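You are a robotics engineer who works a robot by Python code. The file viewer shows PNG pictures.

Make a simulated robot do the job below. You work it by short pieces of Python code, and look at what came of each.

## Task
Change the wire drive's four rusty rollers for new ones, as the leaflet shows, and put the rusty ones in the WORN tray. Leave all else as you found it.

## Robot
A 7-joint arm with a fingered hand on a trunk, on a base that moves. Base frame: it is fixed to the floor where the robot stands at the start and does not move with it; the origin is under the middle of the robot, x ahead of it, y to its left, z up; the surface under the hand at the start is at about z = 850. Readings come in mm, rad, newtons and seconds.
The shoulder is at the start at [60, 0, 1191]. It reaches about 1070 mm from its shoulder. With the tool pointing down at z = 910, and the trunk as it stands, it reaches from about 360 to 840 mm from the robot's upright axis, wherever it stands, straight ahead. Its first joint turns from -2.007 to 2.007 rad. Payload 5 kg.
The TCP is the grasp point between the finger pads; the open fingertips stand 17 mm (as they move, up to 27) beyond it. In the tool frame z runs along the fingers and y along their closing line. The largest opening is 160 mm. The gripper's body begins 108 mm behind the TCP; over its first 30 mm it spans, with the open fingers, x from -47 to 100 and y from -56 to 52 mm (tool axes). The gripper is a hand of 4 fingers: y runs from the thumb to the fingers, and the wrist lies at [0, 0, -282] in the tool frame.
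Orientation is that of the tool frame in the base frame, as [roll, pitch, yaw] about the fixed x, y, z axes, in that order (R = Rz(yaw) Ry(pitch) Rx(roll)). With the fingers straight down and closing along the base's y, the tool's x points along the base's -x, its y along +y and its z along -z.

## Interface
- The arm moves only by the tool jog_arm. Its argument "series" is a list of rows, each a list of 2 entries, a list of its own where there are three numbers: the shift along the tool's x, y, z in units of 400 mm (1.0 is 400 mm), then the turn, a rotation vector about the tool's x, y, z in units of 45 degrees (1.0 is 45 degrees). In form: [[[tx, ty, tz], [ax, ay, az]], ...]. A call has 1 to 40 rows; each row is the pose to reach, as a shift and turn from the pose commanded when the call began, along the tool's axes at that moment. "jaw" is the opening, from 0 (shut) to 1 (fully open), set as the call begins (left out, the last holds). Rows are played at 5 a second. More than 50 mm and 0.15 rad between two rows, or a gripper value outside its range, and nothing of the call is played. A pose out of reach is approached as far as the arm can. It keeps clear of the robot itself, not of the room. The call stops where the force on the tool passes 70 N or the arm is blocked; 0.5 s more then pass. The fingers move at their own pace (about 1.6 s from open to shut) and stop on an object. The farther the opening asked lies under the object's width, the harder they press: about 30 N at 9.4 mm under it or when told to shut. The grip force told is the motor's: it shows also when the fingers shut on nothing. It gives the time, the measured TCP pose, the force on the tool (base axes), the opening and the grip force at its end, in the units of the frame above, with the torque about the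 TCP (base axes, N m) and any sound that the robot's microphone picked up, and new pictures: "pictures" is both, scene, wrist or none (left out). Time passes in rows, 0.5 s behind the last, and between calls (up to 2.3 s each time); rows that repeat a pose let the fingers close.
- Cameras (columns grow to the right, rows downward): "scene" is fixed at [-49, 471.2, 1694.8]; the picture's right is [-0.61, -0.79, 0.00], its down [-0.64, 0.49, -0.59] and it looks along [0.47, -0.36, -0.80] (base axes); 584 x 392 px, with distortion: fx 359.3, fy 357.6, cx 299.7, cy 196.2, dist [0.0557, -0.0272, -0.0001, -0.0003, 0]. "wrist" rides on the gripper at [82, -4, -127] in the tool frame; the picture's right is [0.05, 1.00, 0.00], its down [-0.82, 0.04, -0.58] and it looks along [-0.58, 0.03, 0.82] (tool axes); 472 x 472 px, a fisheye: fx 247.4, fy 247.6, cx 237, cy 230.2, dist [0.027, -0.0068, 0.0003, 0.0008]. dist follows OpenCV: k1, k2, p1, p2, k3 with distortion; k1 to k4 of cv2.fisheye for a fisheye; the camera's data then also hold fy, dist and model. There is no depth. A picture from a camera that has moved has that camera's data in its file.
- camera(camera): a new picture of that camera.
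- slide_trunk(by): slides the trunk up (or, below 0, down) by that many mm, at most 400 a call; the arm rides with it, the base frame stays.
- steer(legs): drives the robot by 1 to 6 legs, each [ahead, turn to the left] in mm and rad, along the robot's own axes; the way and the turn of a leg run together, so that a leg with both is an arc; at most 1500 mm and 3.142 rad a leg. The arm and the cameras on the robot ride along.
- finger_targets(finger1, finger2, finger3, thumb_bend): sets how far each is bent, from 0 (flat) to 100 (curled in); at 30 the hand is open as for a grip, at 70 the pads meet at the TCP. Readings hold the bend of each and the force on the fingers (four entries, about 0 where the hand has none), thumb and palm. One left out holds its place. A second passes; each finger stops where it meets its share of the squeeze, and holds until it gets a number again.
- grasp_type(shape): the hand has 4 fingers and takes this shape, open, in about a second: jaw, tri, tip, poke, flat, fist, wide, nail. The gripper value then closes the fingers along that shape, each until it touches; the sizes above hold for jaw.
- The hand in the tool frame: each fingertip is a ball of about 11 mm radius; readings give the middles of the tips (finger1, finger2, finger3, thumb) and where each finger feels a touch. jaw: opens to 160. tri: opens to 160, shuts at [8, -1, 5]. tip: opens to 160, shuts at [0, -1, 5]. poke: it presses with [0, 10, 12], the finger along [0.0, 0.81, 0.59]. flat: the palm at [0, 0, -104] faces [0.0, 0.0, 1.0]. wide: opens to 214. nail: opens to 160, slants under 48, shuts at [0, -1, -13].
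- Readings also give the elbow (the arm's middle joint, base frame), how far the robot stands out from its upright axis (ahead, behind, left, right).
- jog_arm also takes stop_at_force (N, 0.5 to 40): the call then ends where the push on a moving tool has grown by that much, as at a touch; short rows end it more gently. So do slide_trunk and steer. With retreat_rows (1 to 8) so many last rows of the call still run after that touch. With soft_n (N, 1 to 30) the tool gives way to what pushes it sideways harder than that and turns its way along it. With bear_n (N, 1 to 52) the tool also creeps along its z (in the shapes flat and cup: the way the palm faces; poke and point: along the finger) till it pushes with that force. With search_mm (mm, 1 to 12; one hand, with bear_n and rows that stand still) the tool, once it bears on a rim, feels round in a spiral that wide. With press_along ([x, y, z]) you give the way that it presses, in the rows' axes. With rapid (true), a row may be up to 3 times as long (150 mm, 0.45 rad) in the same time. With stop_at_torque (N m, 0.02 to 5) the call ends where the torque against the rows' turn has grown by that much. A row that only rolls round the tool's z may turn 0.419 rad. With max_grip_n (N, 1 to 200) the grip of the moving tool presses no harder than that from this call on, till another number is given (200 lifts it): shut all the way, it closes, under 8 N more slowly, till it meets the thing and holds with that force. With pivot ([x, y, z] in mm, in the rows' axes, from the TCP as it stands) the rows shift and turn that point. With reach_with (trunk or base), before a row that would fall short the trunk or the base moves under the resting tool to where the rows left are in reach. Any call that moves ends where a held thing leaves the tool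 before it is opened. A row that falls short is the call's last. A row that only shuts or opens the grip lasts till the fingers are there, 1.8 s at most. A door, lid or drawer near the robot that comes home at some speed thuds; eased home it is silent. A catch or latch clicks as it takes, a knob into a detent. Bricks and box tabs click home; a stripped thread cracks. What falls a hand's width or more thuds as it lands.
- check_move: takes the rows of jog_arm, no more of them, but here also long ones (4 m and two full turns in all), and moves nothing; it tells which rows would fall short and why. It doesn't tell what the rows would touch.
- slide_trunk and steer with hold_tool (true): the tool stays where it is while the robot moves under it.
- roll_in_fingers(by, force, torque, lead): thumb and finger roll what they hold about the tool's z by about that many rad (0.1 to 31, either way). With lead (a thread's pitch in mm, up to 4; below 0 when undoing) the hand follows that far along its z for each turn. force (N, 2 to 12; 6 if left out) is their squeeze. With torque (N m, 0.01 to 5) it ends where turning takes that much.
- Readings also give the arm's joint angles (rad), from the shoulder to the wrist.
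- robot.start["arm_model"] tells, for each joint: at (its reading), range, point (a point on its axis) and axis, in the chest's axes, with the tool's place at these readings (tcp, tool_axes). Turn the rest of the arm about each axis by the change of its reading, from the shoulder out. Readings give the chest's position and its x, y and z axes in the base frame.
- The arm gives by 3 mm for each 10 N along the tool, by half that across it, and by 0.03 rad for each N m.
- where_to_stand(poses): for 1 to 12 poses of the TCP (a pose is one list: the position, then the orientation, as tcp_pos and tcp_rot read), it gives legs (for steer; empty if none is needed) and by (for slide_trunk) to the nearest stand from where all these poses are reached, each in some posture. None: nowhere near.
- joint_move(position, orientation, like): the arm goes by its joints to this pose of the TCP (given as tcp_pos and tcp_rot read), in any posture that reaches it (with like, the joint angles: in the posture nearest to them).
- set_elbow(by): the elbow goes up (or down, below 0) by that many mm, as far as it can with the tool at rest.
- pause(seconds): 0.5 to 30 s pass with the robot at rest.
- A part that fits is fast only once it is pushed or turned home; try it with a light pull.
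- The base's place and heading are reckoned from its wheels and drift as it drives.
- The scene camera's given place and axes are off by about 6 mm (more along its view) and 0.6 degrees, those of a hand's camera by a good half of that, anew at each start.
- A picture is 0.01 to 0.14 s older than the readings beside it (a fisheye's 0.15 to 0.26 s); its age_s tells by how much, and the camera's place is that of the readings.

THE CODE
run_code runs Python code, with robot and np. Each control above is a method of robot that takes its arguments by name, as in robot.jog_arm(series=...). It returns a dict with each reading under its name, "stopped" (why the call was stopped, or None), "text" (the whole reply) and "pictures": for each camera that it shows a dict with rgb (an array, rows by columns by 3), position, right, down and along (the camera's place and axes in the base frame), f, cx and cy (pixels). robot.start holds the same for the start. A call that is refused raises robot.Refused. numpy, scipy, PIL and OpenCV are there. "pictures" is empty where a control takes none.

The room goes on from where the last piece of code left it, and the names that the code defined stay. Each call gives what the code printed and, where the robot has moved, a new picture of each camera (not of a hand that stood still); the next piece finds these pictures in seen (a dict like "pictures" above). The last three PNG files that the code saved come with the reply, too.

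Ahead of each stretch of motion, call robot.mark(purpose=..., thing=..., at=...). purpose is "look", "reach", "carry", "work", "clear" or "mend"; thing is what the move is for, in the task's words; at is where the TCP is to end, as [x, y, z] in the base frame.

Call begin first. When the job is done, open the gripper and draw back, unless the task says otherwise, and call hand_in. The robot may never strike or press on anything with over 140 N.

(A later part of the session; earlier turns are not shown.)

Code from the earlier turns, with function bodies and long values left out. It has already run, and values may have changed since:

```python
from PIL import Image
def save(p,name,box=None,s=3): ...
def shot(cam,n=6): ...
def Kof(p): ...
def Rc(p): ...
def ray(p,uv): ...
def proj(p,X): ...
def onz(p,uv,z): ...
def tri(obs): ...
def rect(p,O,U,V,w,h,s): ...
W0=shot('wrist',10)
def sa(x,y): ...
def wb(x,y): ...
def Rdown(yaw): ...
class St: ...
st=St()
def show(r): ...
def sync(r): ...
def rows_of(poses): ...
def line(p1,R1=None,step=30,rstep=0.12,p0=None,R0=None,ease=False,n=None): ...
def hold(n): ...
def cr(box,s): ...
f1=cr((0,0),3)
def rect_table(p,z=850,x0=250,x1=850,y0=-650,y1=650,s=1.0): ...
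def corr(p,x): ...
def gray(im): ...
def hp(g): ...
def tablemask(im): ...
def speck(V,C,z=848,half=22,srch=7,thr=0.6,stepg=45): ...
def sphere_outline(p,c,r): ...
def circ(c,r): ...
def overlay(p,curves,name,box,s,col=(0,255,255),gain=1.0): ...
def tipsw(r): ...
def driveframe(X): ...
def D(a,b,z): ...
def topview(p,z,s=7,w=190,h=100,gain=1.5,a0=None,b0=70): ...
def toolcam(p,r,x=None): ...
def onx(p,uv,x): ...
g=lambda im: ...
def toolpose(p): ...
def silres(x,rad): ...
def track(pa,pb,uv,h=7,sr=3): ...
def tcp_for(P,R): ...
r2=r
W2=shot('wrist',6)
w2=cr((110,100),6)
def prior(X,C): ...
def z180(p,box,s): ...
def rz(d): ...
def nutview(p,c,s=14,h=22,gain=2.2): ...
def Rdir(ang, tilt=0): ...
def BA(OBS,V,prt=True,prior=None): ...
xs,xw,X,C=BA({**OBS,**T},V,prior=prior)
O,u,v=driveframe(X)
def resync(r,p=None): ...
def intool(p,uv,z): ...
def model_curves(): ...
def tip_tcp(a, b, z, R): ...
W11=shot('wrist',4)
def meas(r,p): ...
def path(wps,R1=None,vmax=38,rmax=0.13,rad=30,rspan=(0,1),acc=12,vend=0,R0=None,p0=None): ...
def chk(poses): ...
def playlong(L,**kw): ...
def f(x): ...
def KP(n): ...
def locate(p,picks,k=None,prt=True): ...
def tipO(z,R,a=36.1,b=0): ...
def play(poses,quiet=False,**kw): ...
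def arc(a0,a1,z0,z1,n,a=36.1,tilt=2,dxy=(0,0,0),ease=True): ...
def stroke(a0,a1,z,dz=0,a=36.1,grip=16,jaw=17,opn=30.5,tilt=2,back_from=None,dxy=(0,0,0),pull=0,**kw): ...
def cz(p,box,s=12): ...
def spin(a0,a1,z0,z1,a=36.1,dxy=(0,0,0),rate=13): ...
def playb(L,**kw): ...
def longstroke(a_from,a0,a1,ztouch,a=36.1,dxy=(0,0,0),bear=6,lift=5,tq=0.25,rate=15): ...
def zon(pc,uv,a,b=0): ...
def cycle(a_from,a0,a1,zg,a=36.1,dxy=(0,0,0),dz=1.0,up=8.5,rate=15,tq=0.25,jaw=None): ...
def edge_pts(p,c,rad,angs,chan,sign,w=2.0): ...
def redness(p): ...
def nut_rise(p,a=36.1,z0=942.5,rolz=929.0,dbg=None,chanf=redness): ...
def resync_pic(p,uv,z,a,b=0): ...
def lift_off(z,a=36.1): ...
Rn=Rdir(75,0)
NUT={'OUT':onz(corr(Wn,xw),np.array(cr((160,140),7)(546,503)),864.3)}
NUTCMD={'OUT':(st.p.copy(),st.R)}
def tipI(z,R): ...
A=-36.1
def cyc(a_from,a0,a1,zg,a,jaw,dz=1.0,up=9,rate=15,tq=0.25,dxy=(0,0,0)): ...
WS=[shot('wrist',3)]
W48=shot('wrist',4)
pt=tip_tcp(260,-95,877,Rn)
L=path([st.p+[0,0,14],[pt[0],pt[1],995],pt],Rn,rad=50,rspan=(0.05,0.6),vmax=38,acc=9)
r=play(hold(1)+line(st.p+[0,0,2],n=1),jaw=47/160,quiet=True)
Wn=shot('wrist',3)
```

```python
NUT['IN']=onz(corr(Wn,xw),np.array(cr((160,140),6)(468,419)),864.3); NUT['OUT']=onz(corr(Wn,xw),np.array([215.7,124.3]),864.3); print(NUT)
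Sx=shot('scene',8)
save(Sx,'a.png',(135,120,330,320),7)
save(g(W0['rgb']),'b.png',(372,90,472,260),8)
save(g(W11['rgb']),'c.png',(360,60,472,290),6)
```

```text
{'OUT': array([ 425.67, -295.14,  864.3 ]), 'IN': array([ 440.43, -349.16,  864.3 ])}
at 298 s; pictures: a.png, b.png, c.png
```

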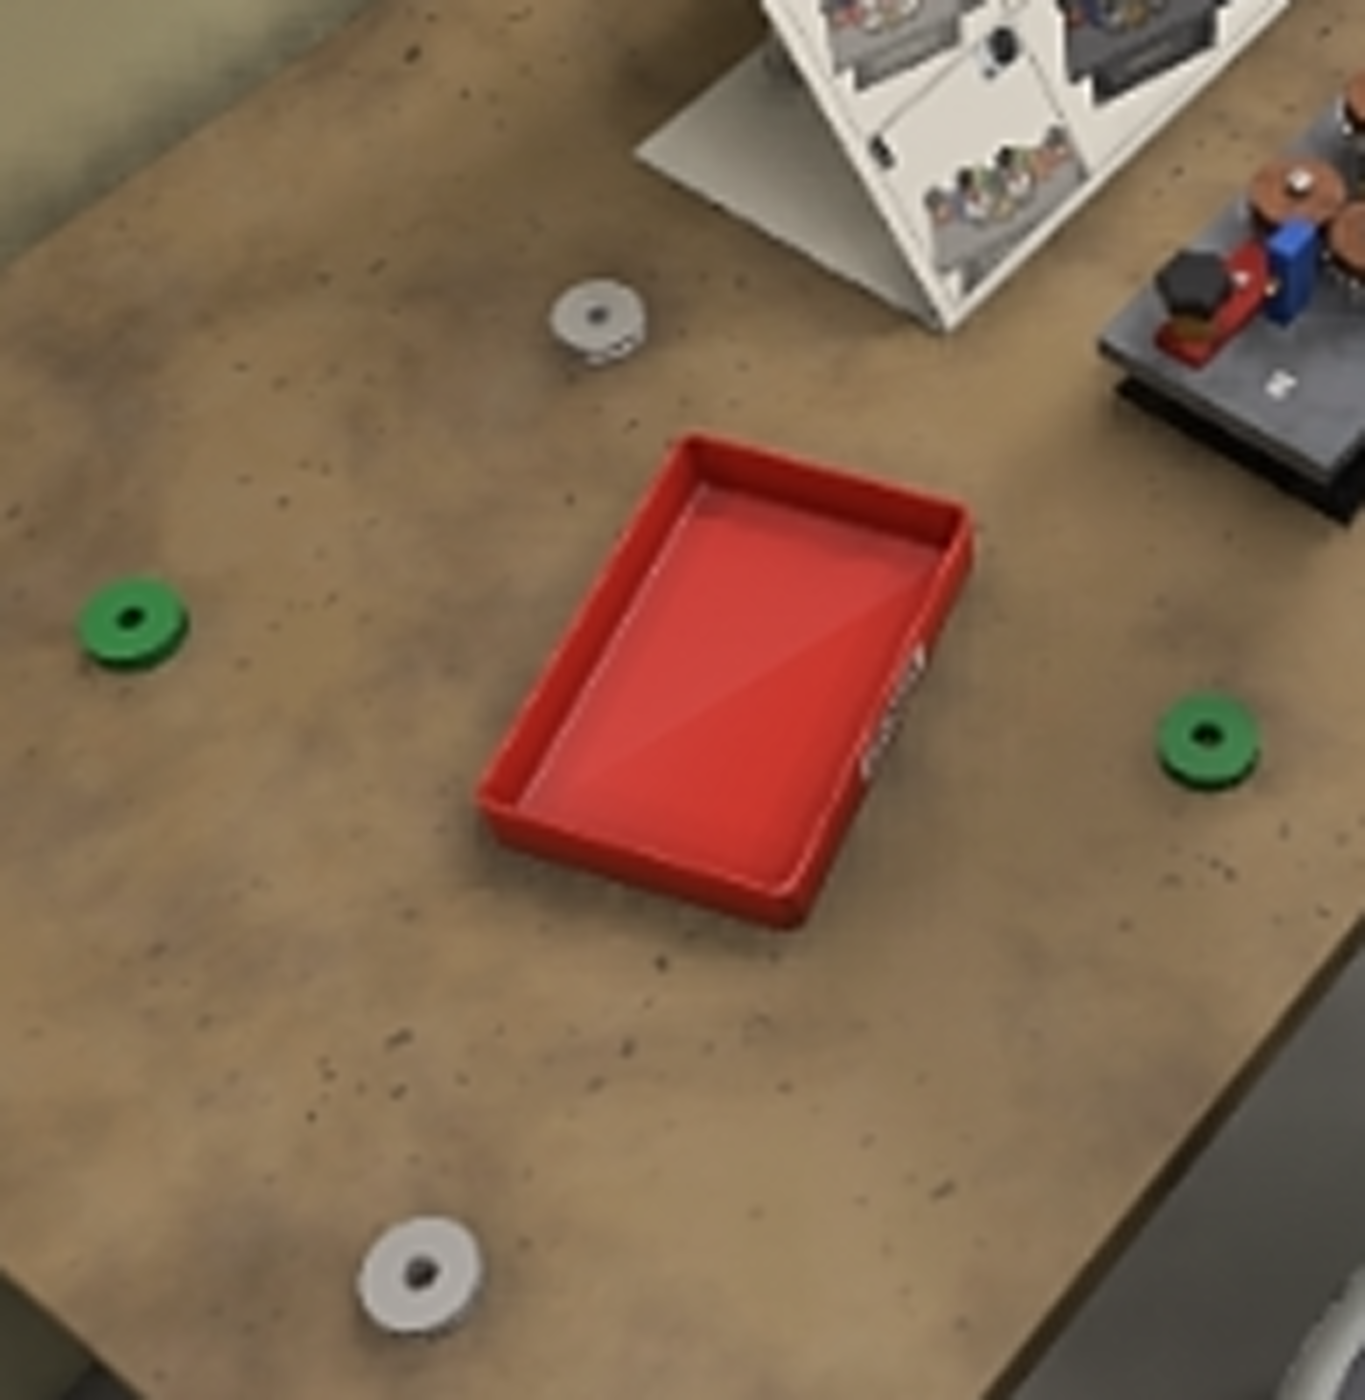

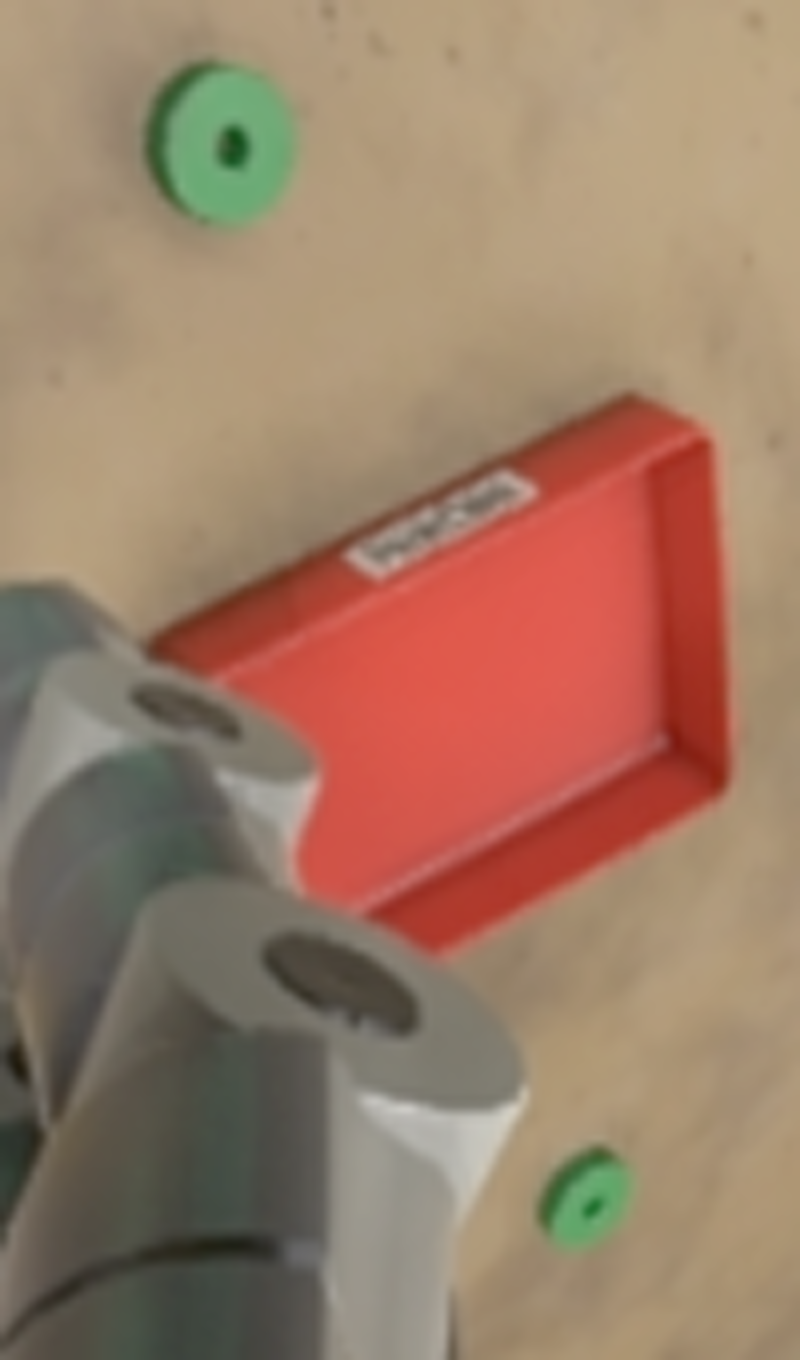

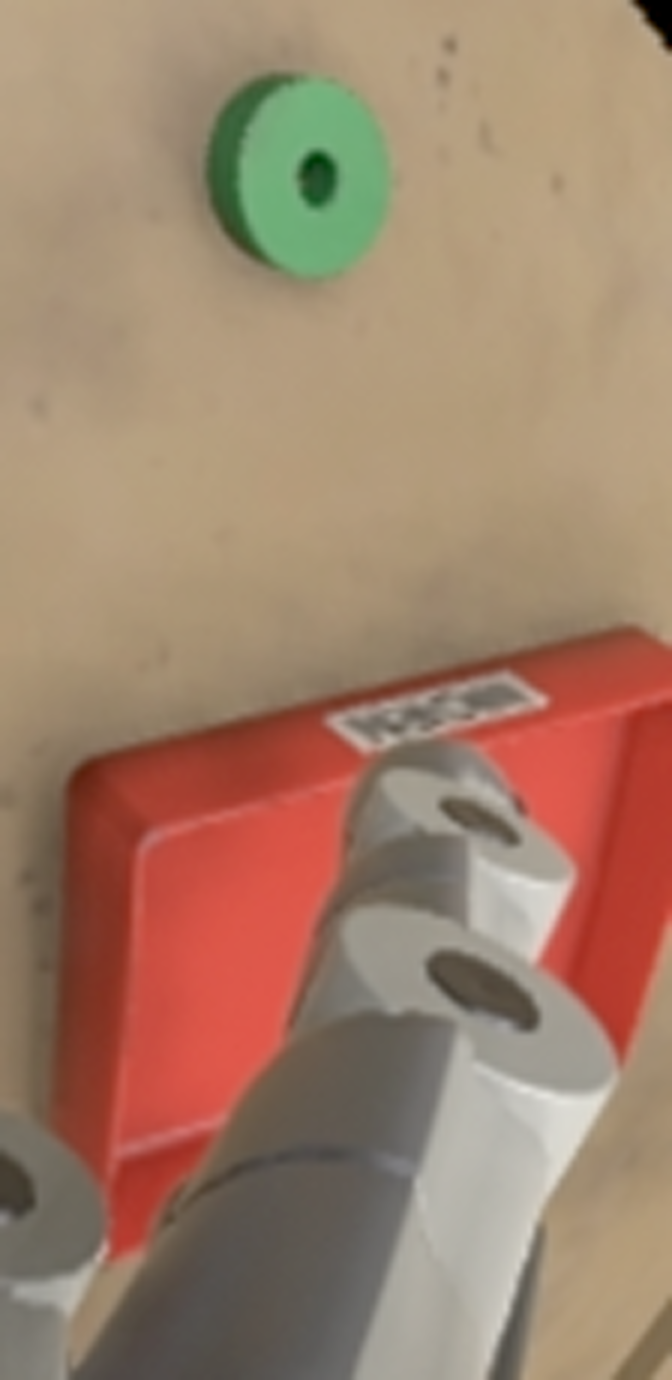

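```python
ks=cr((135,120),7);kb=cr((372,90),8);kc=cr((360,60),6); SC=corr(Sx,xs); w0=corr(W0,xw); w11=corr(W11,xw)
def dr(P): P=np.array(P); return np.array([(P-O)@u,(P-O)@v,P[2]])
for n,o in {'trayFL':[(SC,ks(792,896)),(w0,kb(712,432))],'trayBL':[(SC,ks(479,800)),(w0,kb(731,792))],'trayFR':[(SC,ks(968,507)),(w11,kc(143,838))],'trayBR':[(SC,ks(688,434)),(w11,kc(104,1262))],
 'g1':[(SC,ks(1208,735)),(w0,kb(233,146)),(w11,kc(317,179))],'g2':[(SC,ks(131,617)),(w0,kb(593,1207))]}.items():
    P,res=tri([(a,np.array(b)) for a,b in o]); print(n,P,dr(P),res)
for n,q,z in[('FL',(792,896),882),('BL',(479,800),882),('FR',(968,507),882),('BR',(688,434),882),('g1',(1208,735),862),('g2',(131,617),862),('s1',(598,315),862),('s2',(421,1273),862),('foot',(636,152),851),('leafBL',(946,331),851)]:
    P=onz(SC,np.array(ks(*q)),z); print(n,P,dr(P))
t2=toolcam(W2,r2)
for n,uv,x in[('f_k1',w2(1273,690),12),('t_k1',w2(319,659),14),('f_k2',(367.3,260),13),('t_k2',(99.5,247),16)]: print(n,onx(t2,uv,x))
# leaflet plane: top corners on the vertical planes through the bottom corners
BL=onz(SC,np.array(sa(350,835)),851);BR=onz(SC,np.array(sa(714,490)),851); e=(BR-BL)/np.linalg.norm(BR-BL)
for B,uv in((BL,sa(103,388)),(BR,sa(553,68))):
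    d=ray(SC,uv); P=SC['position']+d*((B-SC['position'])@e)/(d@e); print('leaflet',dr(B),dr(P))
```

```text
trayFL [373.25 307.37 885.06] [-391.75   13.89  885.06] [array([-0.5, -0.5]), array([-0.2, -0.8])]
trayBL [476.93 376.75 885.28] [-430.96  132.32  885.28] [array([-0.2, -0.3]), array([-0.1, -0.3])]
trayFR [478.67 153.79 883.74] [-215.62   74.52  883.74] [array([ 0., -0.]), array([-0.,  0.])]
trayBR [580.77 223.69 884.77] [-255.74  191.56  884.77] [array([-0.2, -0.3]), array([ 0.1, -0.7])]
g1 [344.33 135.49 861.07] [-233.81  -59.84  861.07] [array([0. , 0.1]), array([-0.2,  0.5]), array([ 0.3, -0.6])]
g2 [651.37 441.65 862.14] [-446.97  317.74  862.14] [array([-0.1, -0.2]), array([-0. , -0.2])]
FL [373.02 306.43 882.  ] [-390.91   13.41  882.  ]
BL [478.12 376.28 882.  ] [-430.18  133.34  882.  ]
FR [479.84 153.12 882.  ] [-214.65   75.47  882.  ]
BR [581.58 223.01 882.  ] [-254.87  192.16  882.  ]
g1 [344.22 135.68 862.  ] [-234.03  -59.89  862.  ]
g2 [650.72 441.62 862.  ] [-447.12  317.11  862.  ]
s1 [678.83 212.77 862.  ] [-219.06  283.16  862.  ]
s2 [339.   478.05 862.  ] [-565.38   26.4   862.  ]
foot [766.44 143.26 851.  ] [-128.7   349.05  851.  ]
leafBL [586.65  91.85 851.  ] [-127.12  162.07  851.  ]
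f_k1 [ 12.    47.19 -13.98]
t_k1 [ 14.   -42.32 -19.17]
f_k2 [ 13.    59.2  -53.94]
t_k2 [ 16.   -62.93 -55.68]
leaflet [-126.51  163.03  851.  ] [-126.89  310.95 1110.45]
leaflet [292.17 164.11 851.  ] [ 291.78  318.03 1109.01]
at 298 s; pictures: none, as the robot has not moved
```

```python
TC=np.array([477.4,265.4,0]); TL=np.array([-0.566,0.824,0]); TS=np.array([0.824,0.566,0])
Rp=Rdir(0.5,2); pb=tip_tcp(36,41,975,Rp)
robot.mark(purpose='reach',thing='rusty pressure roller (OUT)',at=list(map(float,tip_tcp(36,41,944,Rp))))
L=path([[st.p[0],st.p[1],995],[pb[0],pb[1],995],pb],Rp,rad=50,rspan=(0.27,0.95),vmax=36,acc=9)
r=play(L+[L[-1]]*3,quiet=True,jaw=45/160); print(r['fingertips'])
W49=shot('wrist',4); save(g(W49['rgb']),'a.png',(100,120,370,290),6)
```

```text
t 302.5 pos [513.4 -97.8 975.5] F [0.6 0.3 0.7] Tz -0.03 w 44.7 ff [0.0, 0.1, 0.0, 0.0, 0.1, 0.0] None None []
[[29.5, 124.5, -15.8], [-0.2, 32.3, 6.2], [-29.9, 124.9, -15.1], [-0.1, -35.3, 5.1]]
at 303 s; pictures: scene, wrist, a.png
```

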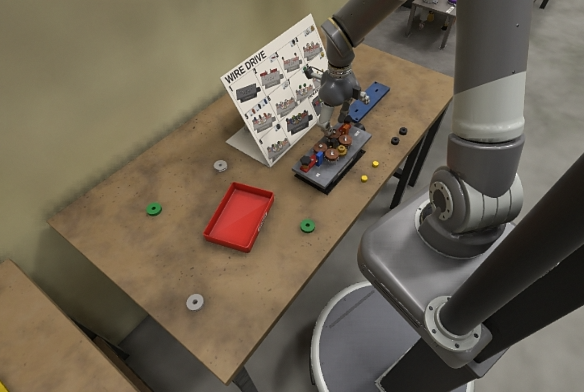

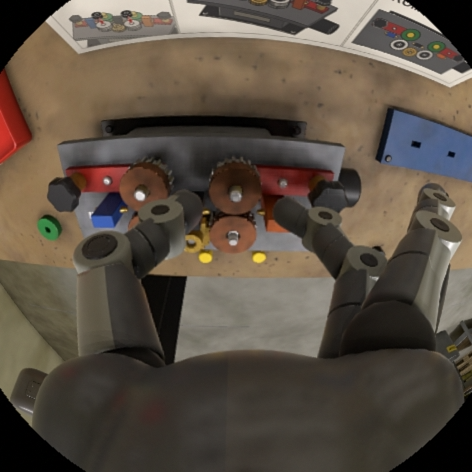

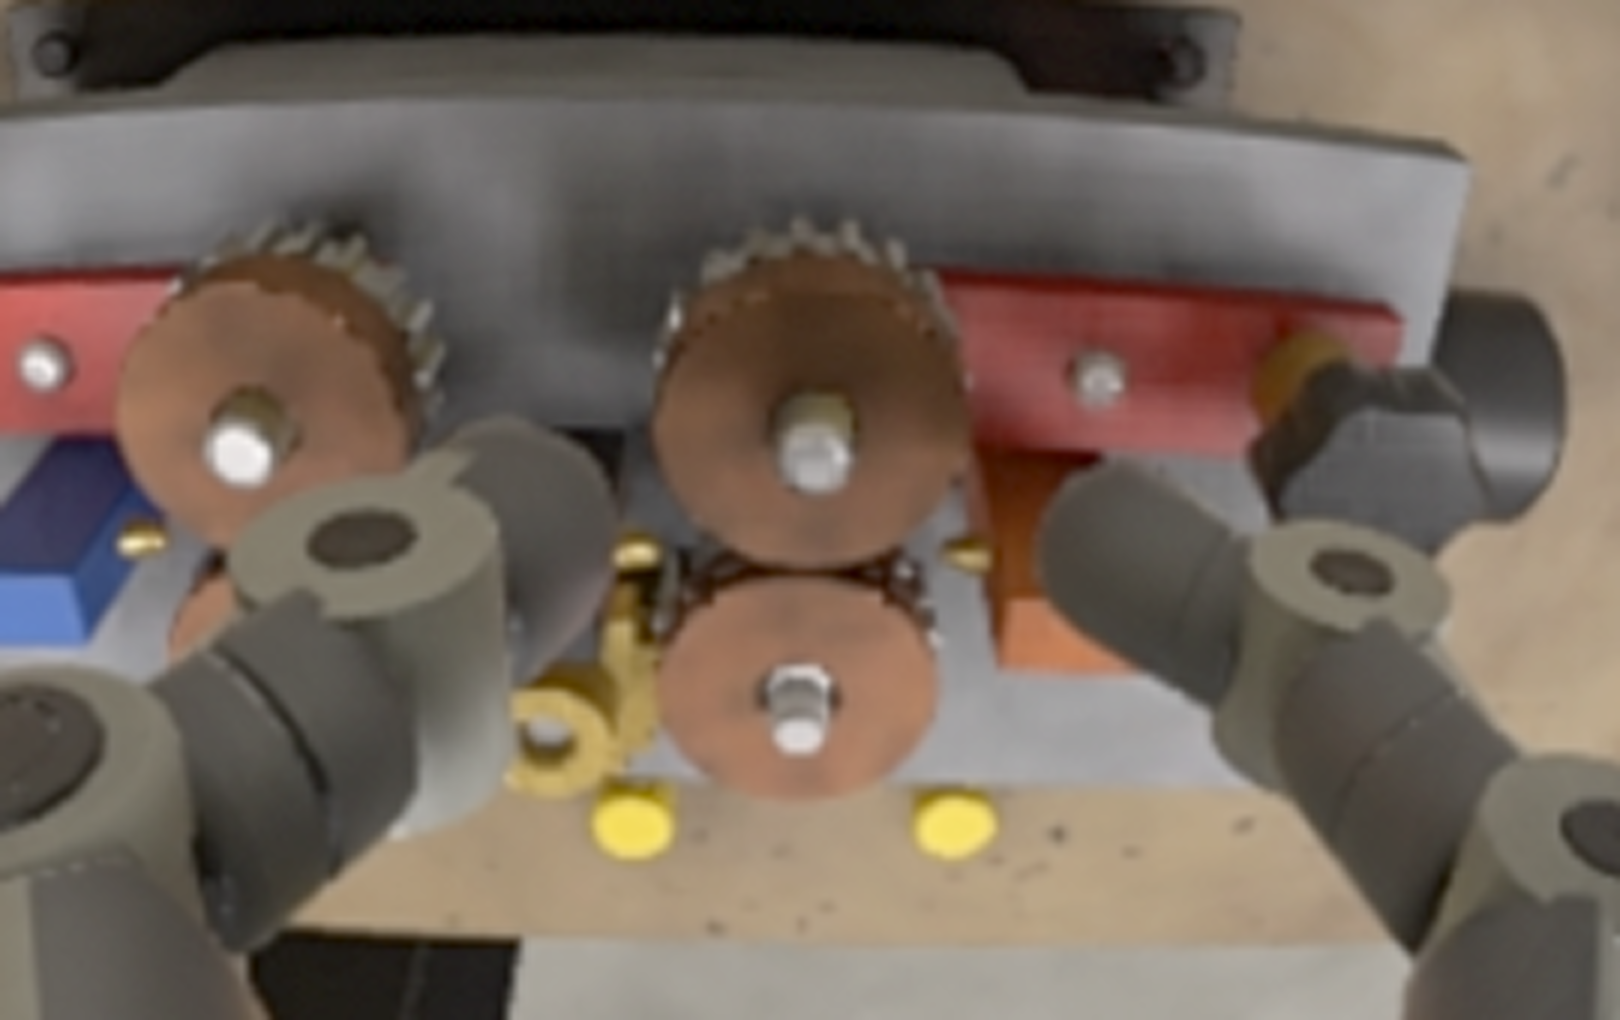

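```python
def KP(n):
    return {'nutI':D(-36.1,0,953.9),'nutO':D(36.1,0,953.9),'hub':D(0,-10,939.6),'pinI':D(-36,40.8,948.5),'pinO':D(36,40.8,948.5),'IN':X['IN'],'OUT':X['OUT'],'pON':X['pON'],'pIN':X['pIN'],'yelI':D(-36,41,954.3),'yelO':D(36,41,954.3),
    'shI':D(-36.1,0,949.3),'shO':D(36.1,0,949.3)}[n] if isinstance(n,str) else D(*n)
k=cr((100,120),6)
T,R,pc=locate(W49,{'pinI':(240,455),'pinO':(815,460),'shO':(798,731),'hub':(549,741),(60,14.5,954):(1000,668),(-60,14.5,954):(80,643)},k)
st.p=T.copy()
p1=tip_tcp(36,41.2,956,Rp); p2=tip_tcp(36,41.2,943,Rp)
r=play(line(p1,step=5)+line(p2,p0=p1,step=1.5)+[(p2,Rp)],stop_at_force=3); print(r['fingertips'])
W50=shot('wrist',3); save(g(W50['rgb']),'a.png',(120,130,360,290),6)
```

```text
res [[-1.2, -0.7], [0.2, -0.0], [0.8, 0.2], [-0.1, -0.4], [-0.8, 0.4], [1.2, 0.6]] 
tool [513.62 -98.57 974.5 ] drive uv [36.92 40.88] pic [513.59 -97.32 976.99] true-cmd [ 0.1 -0.8 -0.5] rpy [   1.85   -0.07 -164.01]
t 305.6 pos [513.1 -95.5 948.5] rpy [   1.75   -0.23 -164.13] F [-0.7  0.7  1.9] T [-0.08  0.    0.01] w 43.1 gf 0.1 ff [0.0, 1.6, 0.1, 0.0, 0.1, 0.0] stop stopped in row 13: the force on the tool changed by as much as was asked; the commanded pose now lies on the row's line, as far along as the tool got
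   | touch: [-, [-1.4, 55.9, -1.8], -, -]
   | joints allow a turn about the tool's z of: [3.84, -4.538]
   | stopped in row 13: the force on the tool changed by as much as was asked; the commanded pose now lies on the row's line, as far along as the tool got
[[29.5, 124.5, -15.8], [0.1, 32.8, 6.7], [-29.9, 124.9, -15.1], [-0.1, -35.3, 5.1]]
at 306 s; pictures: scene, wrist, a.png
```

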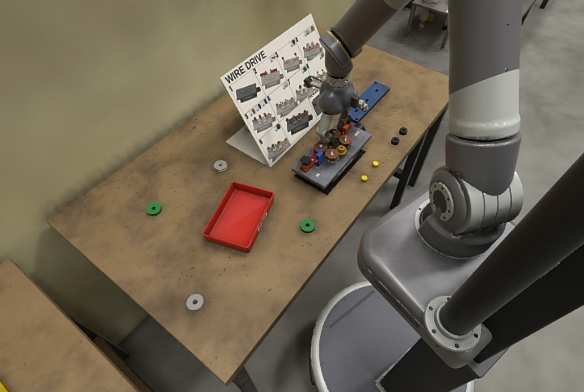

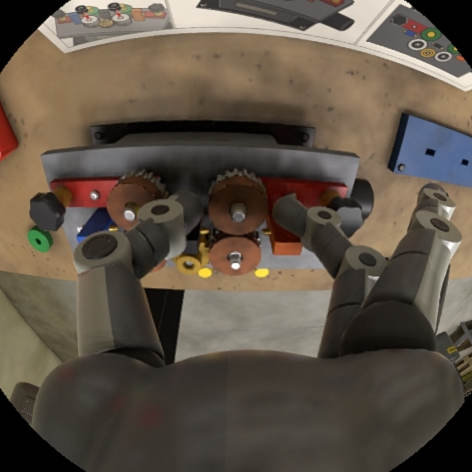

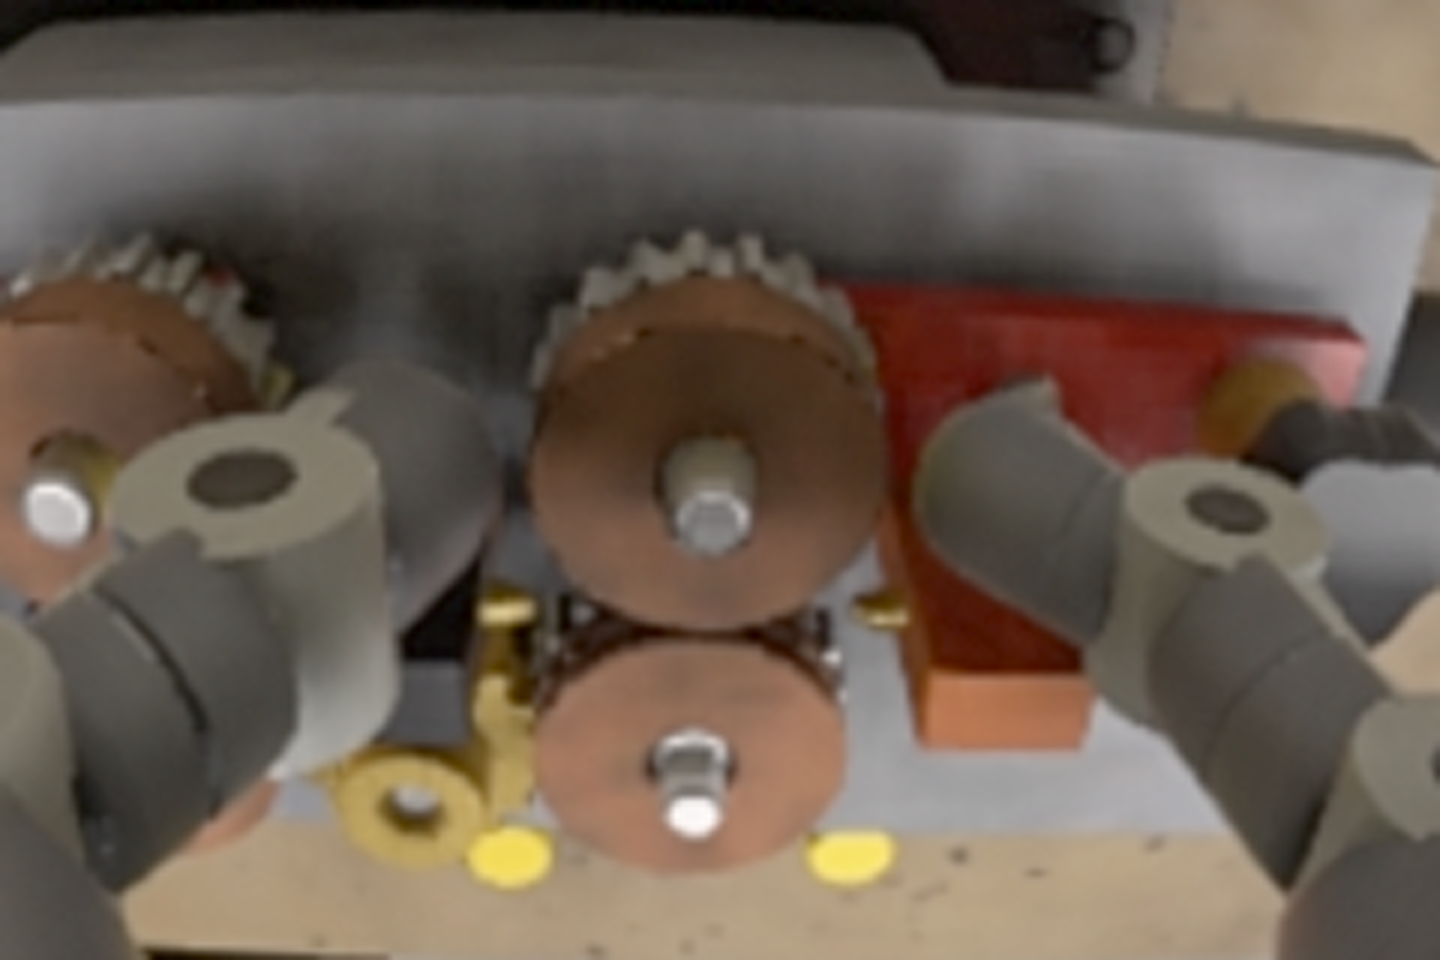

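```python
robot.mark(purpose='work',thing='rusty pressure roller (OUT)',at=list(map(float,tip_tcp(36,41,985,Rp))))
r=play(line(st.p-[0,0,1.5],n=3)+[(st.p-[0,0,1.5],st.R)]*2,jaw=30/160,max_grip_n=16); print(r['fingertips'])
r=play(line(st.p+[0,0,28],step=2.5),stop_at_force=16); print(r['fingertips'])
W51=shot('wrist',3); save(g(W51['rgb']),'a.png',(120,130,360,290),6)
```

```text
t 307.5 pos [513.1 -95.2 946.1] rpy [   1.64   -0.23 -164.13] F [0.1 0.4 0.4] T [0.   0.01 0.  ] w 34.1 gf 12.9 ff [0.0, 13.2, 0.0, 0.0, 13.6, 0.0] stop None
   | mean force: [-0.09, 0.3, -0.12]
   | touch: [-, [-0.6, 19.9, 6.3], -, [0.1, -19.6, 5.1]]
   | joints allow a turn about the tool's z of: [3.84, -4.538]
[[30.3, 98.3, 1.9], [-0.1, 26.6, 5.9], [-30.5, 98.0, 2.9], [-0.2, -30.3, 3.0]]
t 310.2 pos [514.5 -96.5 974.8] rpy [   1.64   -0.17 -164.13] F [-0.3  0.1  0.1] T [0.04 0.01 0.03] w 34.1 gf 12.9 ff [0.0, 13.0, 0.0, 0.1, 13.4, 0.1] stop None
   | touch: [-, [-1.6, 20.0, 5.5], -, [0.1, -19.1, 4.6]]
   | joints allow a turn about the tool's z of: [4.014, -4.538]
[[28.8, 93.3, 5.1], [-0.1, 26.6, 5.9], [-29.6, 94.8, 4.0], [-0.2, -30.3, 3.0]]
at 310 s; pictures: scene, wrist, a.png
```

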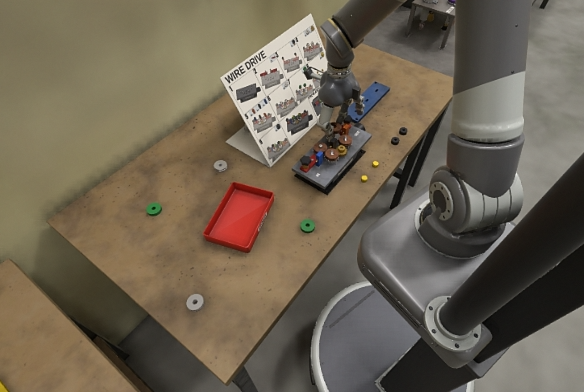

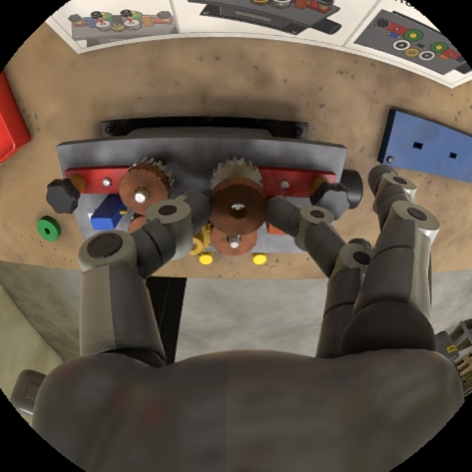

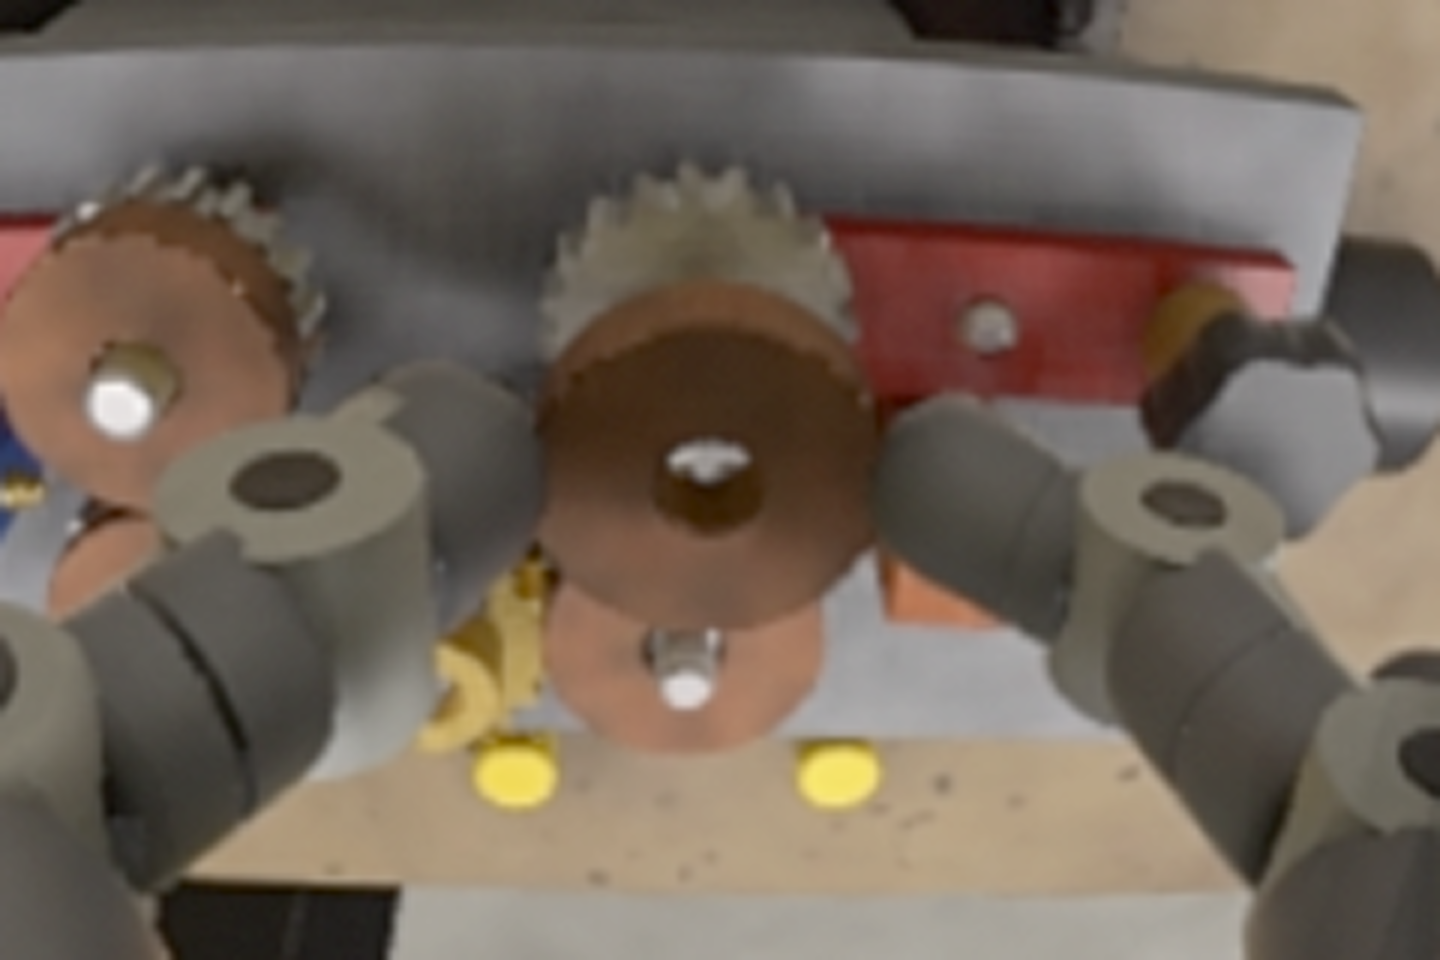

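```python
Rt=Rdir(109,2)
def tray_pt(s,z,R=None):
    p=tcp_for(TC+TL*s-TS*1.0,Rt if R is None else R); p[2]=z; return p
pt=tray_pt(63,915)
robot.mark(purpose='carry',thing='rusty roller to the WORN tray',at=list(map(float,tray_pt(63,872))))
L=path([st.p+[0,0,22],[pt[0],pt[1],990],pt],Rt,rad=60,rspan=(0.04,0.8),vmax=40,acc=9); chk(L+[(tray_pt(63,870),Rt)])
r=play(L+[L[-1]],quiet=True)
W52=shot('wrist',3); save(g(W52['rgb']),'a.png',None,3)
```

```text
check: every row is in reach
fingertips at the last pose, as now bent (base frame): [[502.0, 396.0, 869.0], [464.0, 334.0, 866.0], [537.0, 347.0, 870.0], [417.0, 301.0, 866.0]]
t 315.1 pos [441.7 319.  915.7] F [ 0.   0.7 -1.4] Tz -0.01 w 34.1 ff [0.1, 12.4, 0.1, 0.0, 12.7, 0.0] [None, [-1.7, 20.1, 5.5], None, [-0.4, -20.6, 4.9]] None []
at 315 s; pictures: scene, wrist, a.png
```

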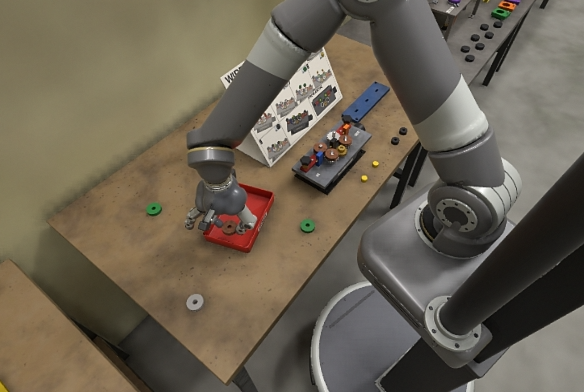

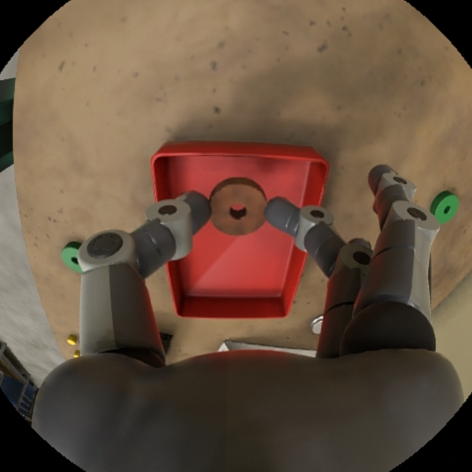

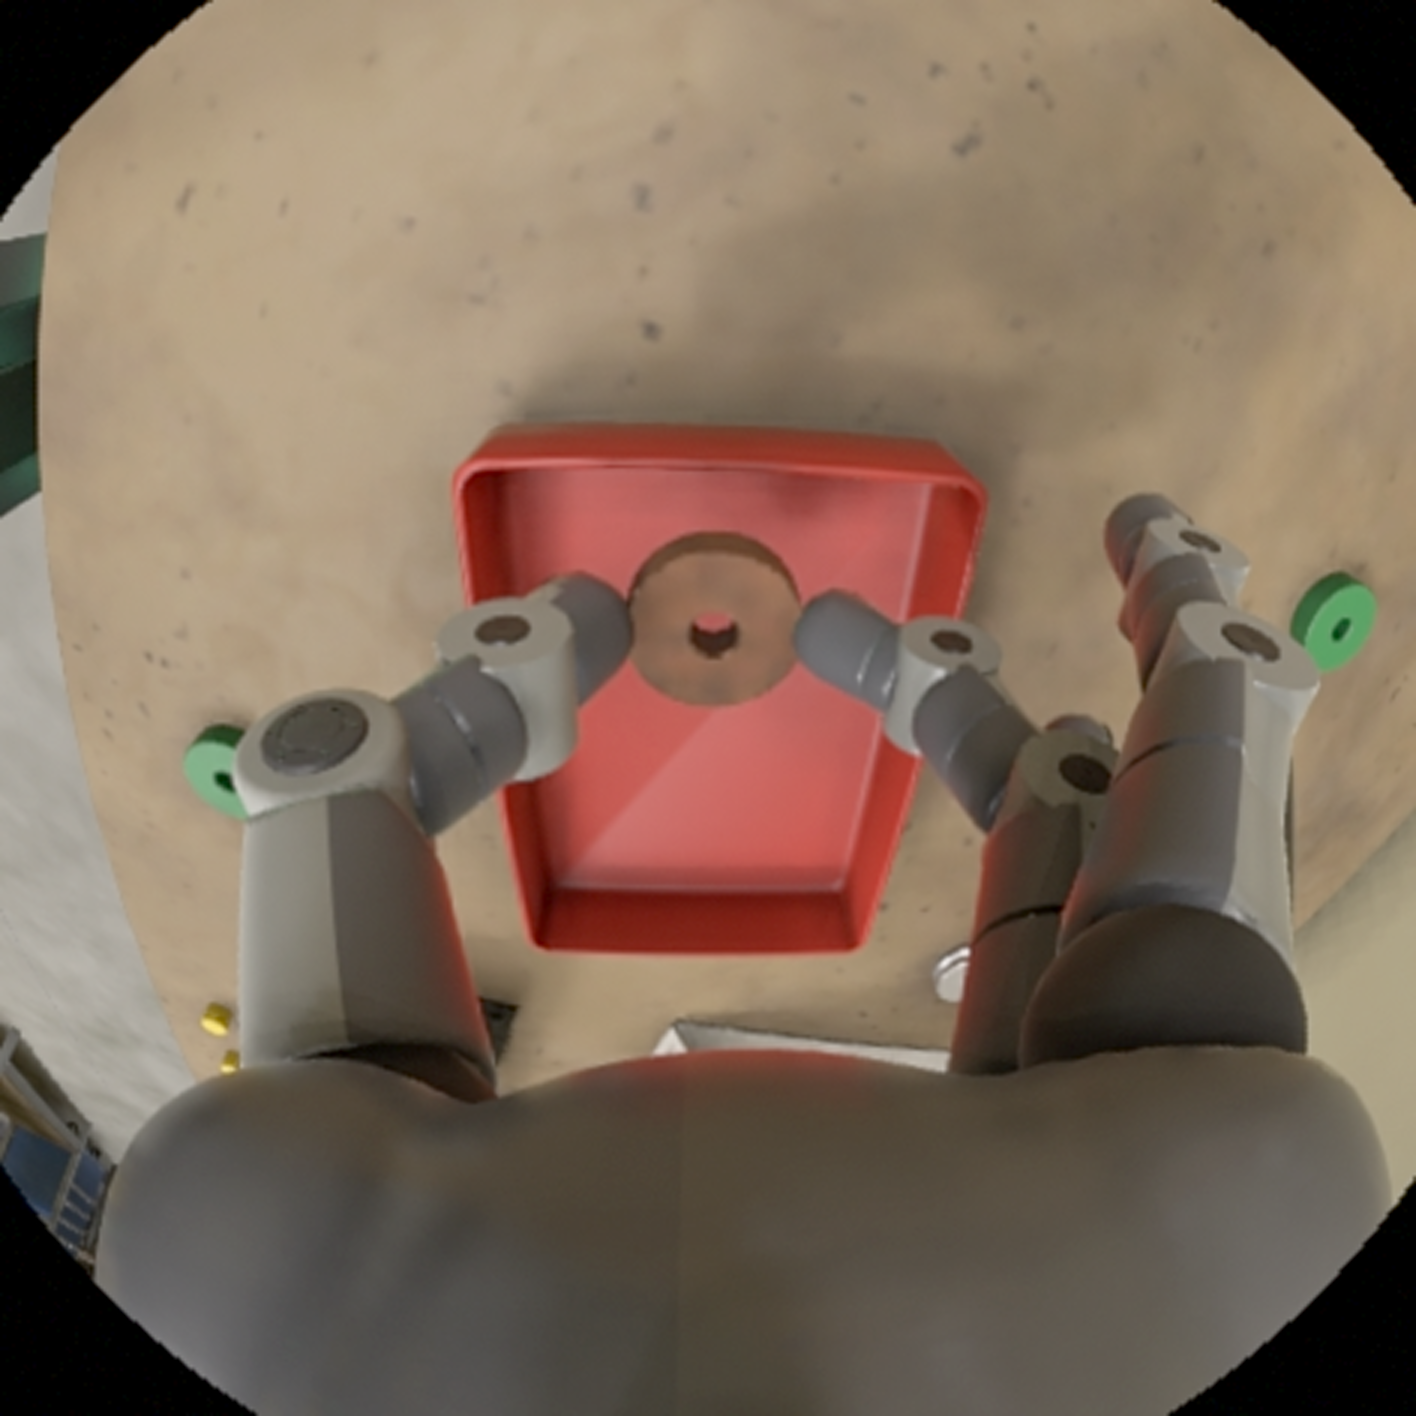

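```python
for q in((462,478),(978,490),(538,942),(860,944),(720,467),(470,580),(967,590)):
    P,t=intool(W52,f1(*q),885); print(P,t,(P-TC)@TL,(P-TC)@TS)
p1=tray_pt(62,880); p2=tray_pt(62,869)
r=play(line(p1,step=5)+line(p2,p0=p1,step=1.4),stop_at_force=2.5); print(r['fingertips'])
W53=shot('wrist',3); save(g(W53['rgb']),'a.png',(100,130,380,290),5)
```

```text
[375.55 307.75 885.  ] [ 26.62 -59.86  28.04] 92.546493084261 -59.95572154593127
[475.68 377.29 885.  ] [27.61 61.96 32.74] 93.17128956249563 61.91227863427438
[474.79 162.61 885.  ] [-149.21  -59.69   27.72] -83.2249337845092 -60.32831961638635
[576.24 230.37 885.  ] [-150.43   62.2    32.42] -84.80881775743043 61.61120395142109
[423.32 343.59 885.  ] [29.29 -0.24 30.35] 95.03379895224064 -0.30657284965334575
[389.76 285.08 885.  ] [ -0.12 -60.89  27.95] 65.81448465602783 -61.07477769184039
[493.48 356.41 885.  ] [ 0.33 64.89 32.8 ] 65.8912016064156 64.7574818873293
t 318.5 pos [442.4 318.3 873.8] rpy [  2.27   0.11 -55.84] F [-0.5 -0.5  1.2] T [-0.05  0.08  0.05] w 34.1 gf 13.1 ff [0.0, 12.5, 0.1, 0.1, 14.7, 0.0] stop stopped in row 15: the force on the tool changed by as much as was asked; the commanded pose now lies on the row's line, as far along as the tool got
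   | touch: [-, [-1.9, 20.0, 6.0], -, [0.3, -21.8, 6.4]]
   | joints allow a turn about the tool's z of: [4.363, -3.665]
   | stopped in row 15: the force on the tool changed by as much as was asked; the commanded pose now lies on the row's line, as far along as the tool got
[[28.8, 93.3, 5.1], [-0.1, 26.6, 5.9], [-29.6, 94.4, 4.9], [-0.2, -30.3, 3.0]]
at 318 s; pictures: scene, wrist, a.png
```

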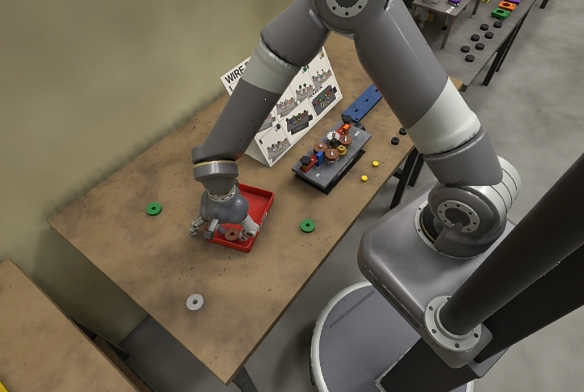

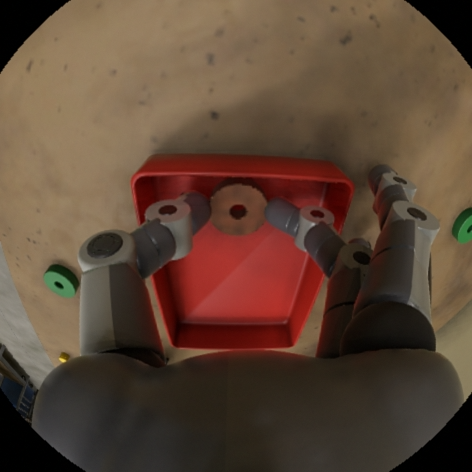

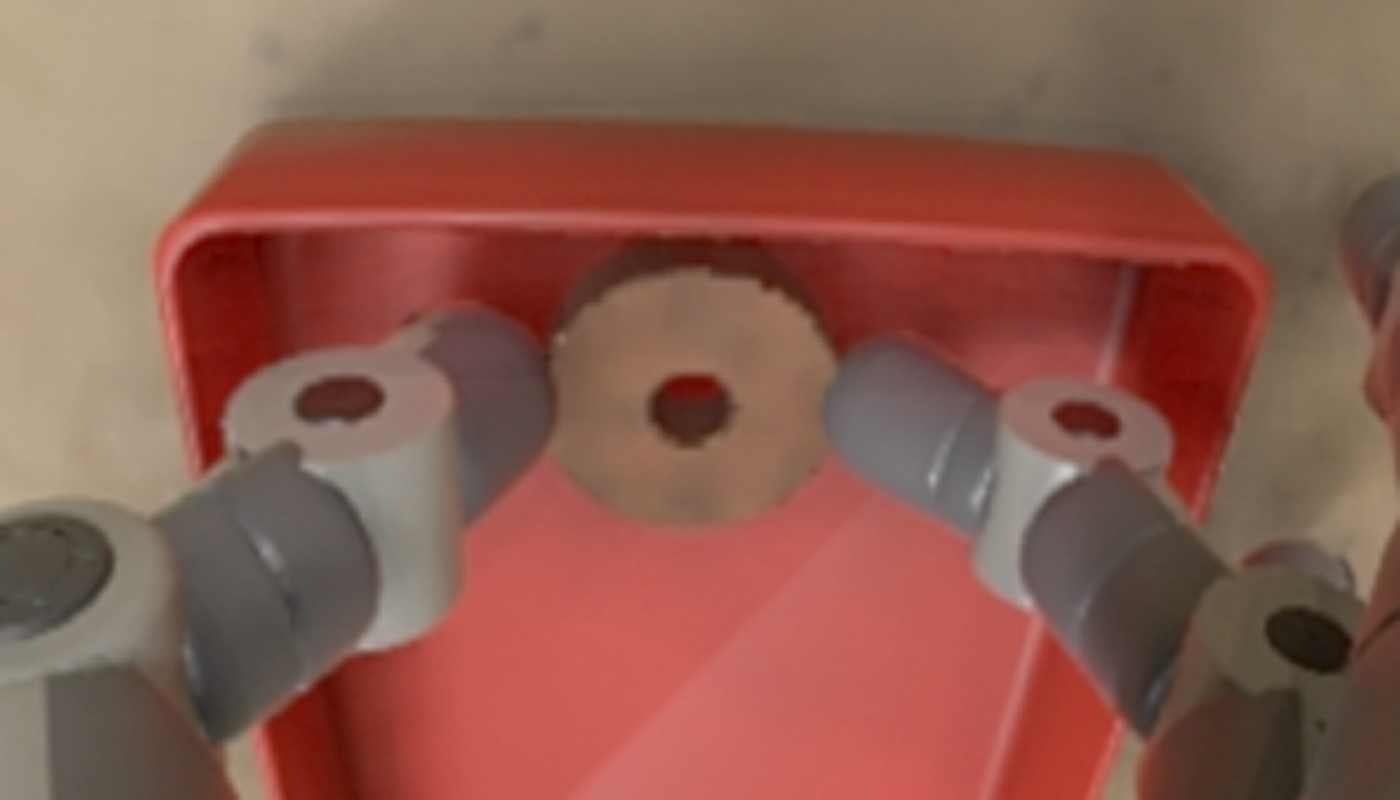

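```python
robot.mark(purpose='clear',thing='rusty roller in the WORN tray',at=list(map(float,tray_pt(62,915))))
r=play(hold(1)+line(st.p+[0,0,3],n=1),jaw=44.5/160,quiet=True)
Rp=Rdir(179.5,2); pb=tip_tcp(-36,41,975,Rp)
robot.mark(purpose='reach',thing='rusty pressure roller (IN)',at=list(map(float,tip_tcp(-36,41,946,Rp))))
L=path([[st.p[0],st.p[1],985],[pb[0],pb[1],998],pb],Rp,rad=55,rspan=(0.15,0.85),vmax=40,acc=9)
print([np.round(dr(q[0])).tolist() for q in L])
r=play(L+[L[-1]]*3,quiet=True); print(r['fingertips'])
W54=shot('wrist',4); save(g(W54['rgb']),'a.png',(100,90,370,260),6)
```

```text
t 320.0 pos [442.  318.4 876.4] F [ 0.5 -0.5  0.1] Tz 0.01 w 45.6 ff [0.1, 0.0, 0.0, 0.0, 0.0, 0.0] None None []
[[-382.0, 82.0, 884.0], [-382.0, 82.0, 899.0], [-382.0, 82.0, 922.0], [-379.0, 82.0, 953.0], [-356.0, 79.0, 981.0], [-325.0, 75.0, 987.0], [-297.0, 72.0, 988.0], [-271.0, 69.0, 989.0], [-246.0, 66.0, 990.0], [-221.0, 63.0, 991.0], [-195.0, 60.0, 992.0], [-167.0, 57.0, 993.0], [-134.0, 53.0, 994.0], [-97.0, 48.0, 996.0], [-67.0, 45.0, 996.0], [-46.0, 42.0, 991.0], [-37.0, 41.0, 981.0], [-36.0, 41.0, 975.0]]
t 324.3 pos [495.5 -27.9 974.2] F [0.2 0.  0.3] Tz 0.01 w 44.9 ff [0.0, 0.1, 0.1, 0.0, 0.0, 0.0] None None []
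[[30.2, 125.1, -15.0], [0.1, 33.3, 6.2], [-30.4, 123.8, -15.4], [1.3, -35.6, 4.0]]
at 324 s; pictures: scene, wrist, a.png
```

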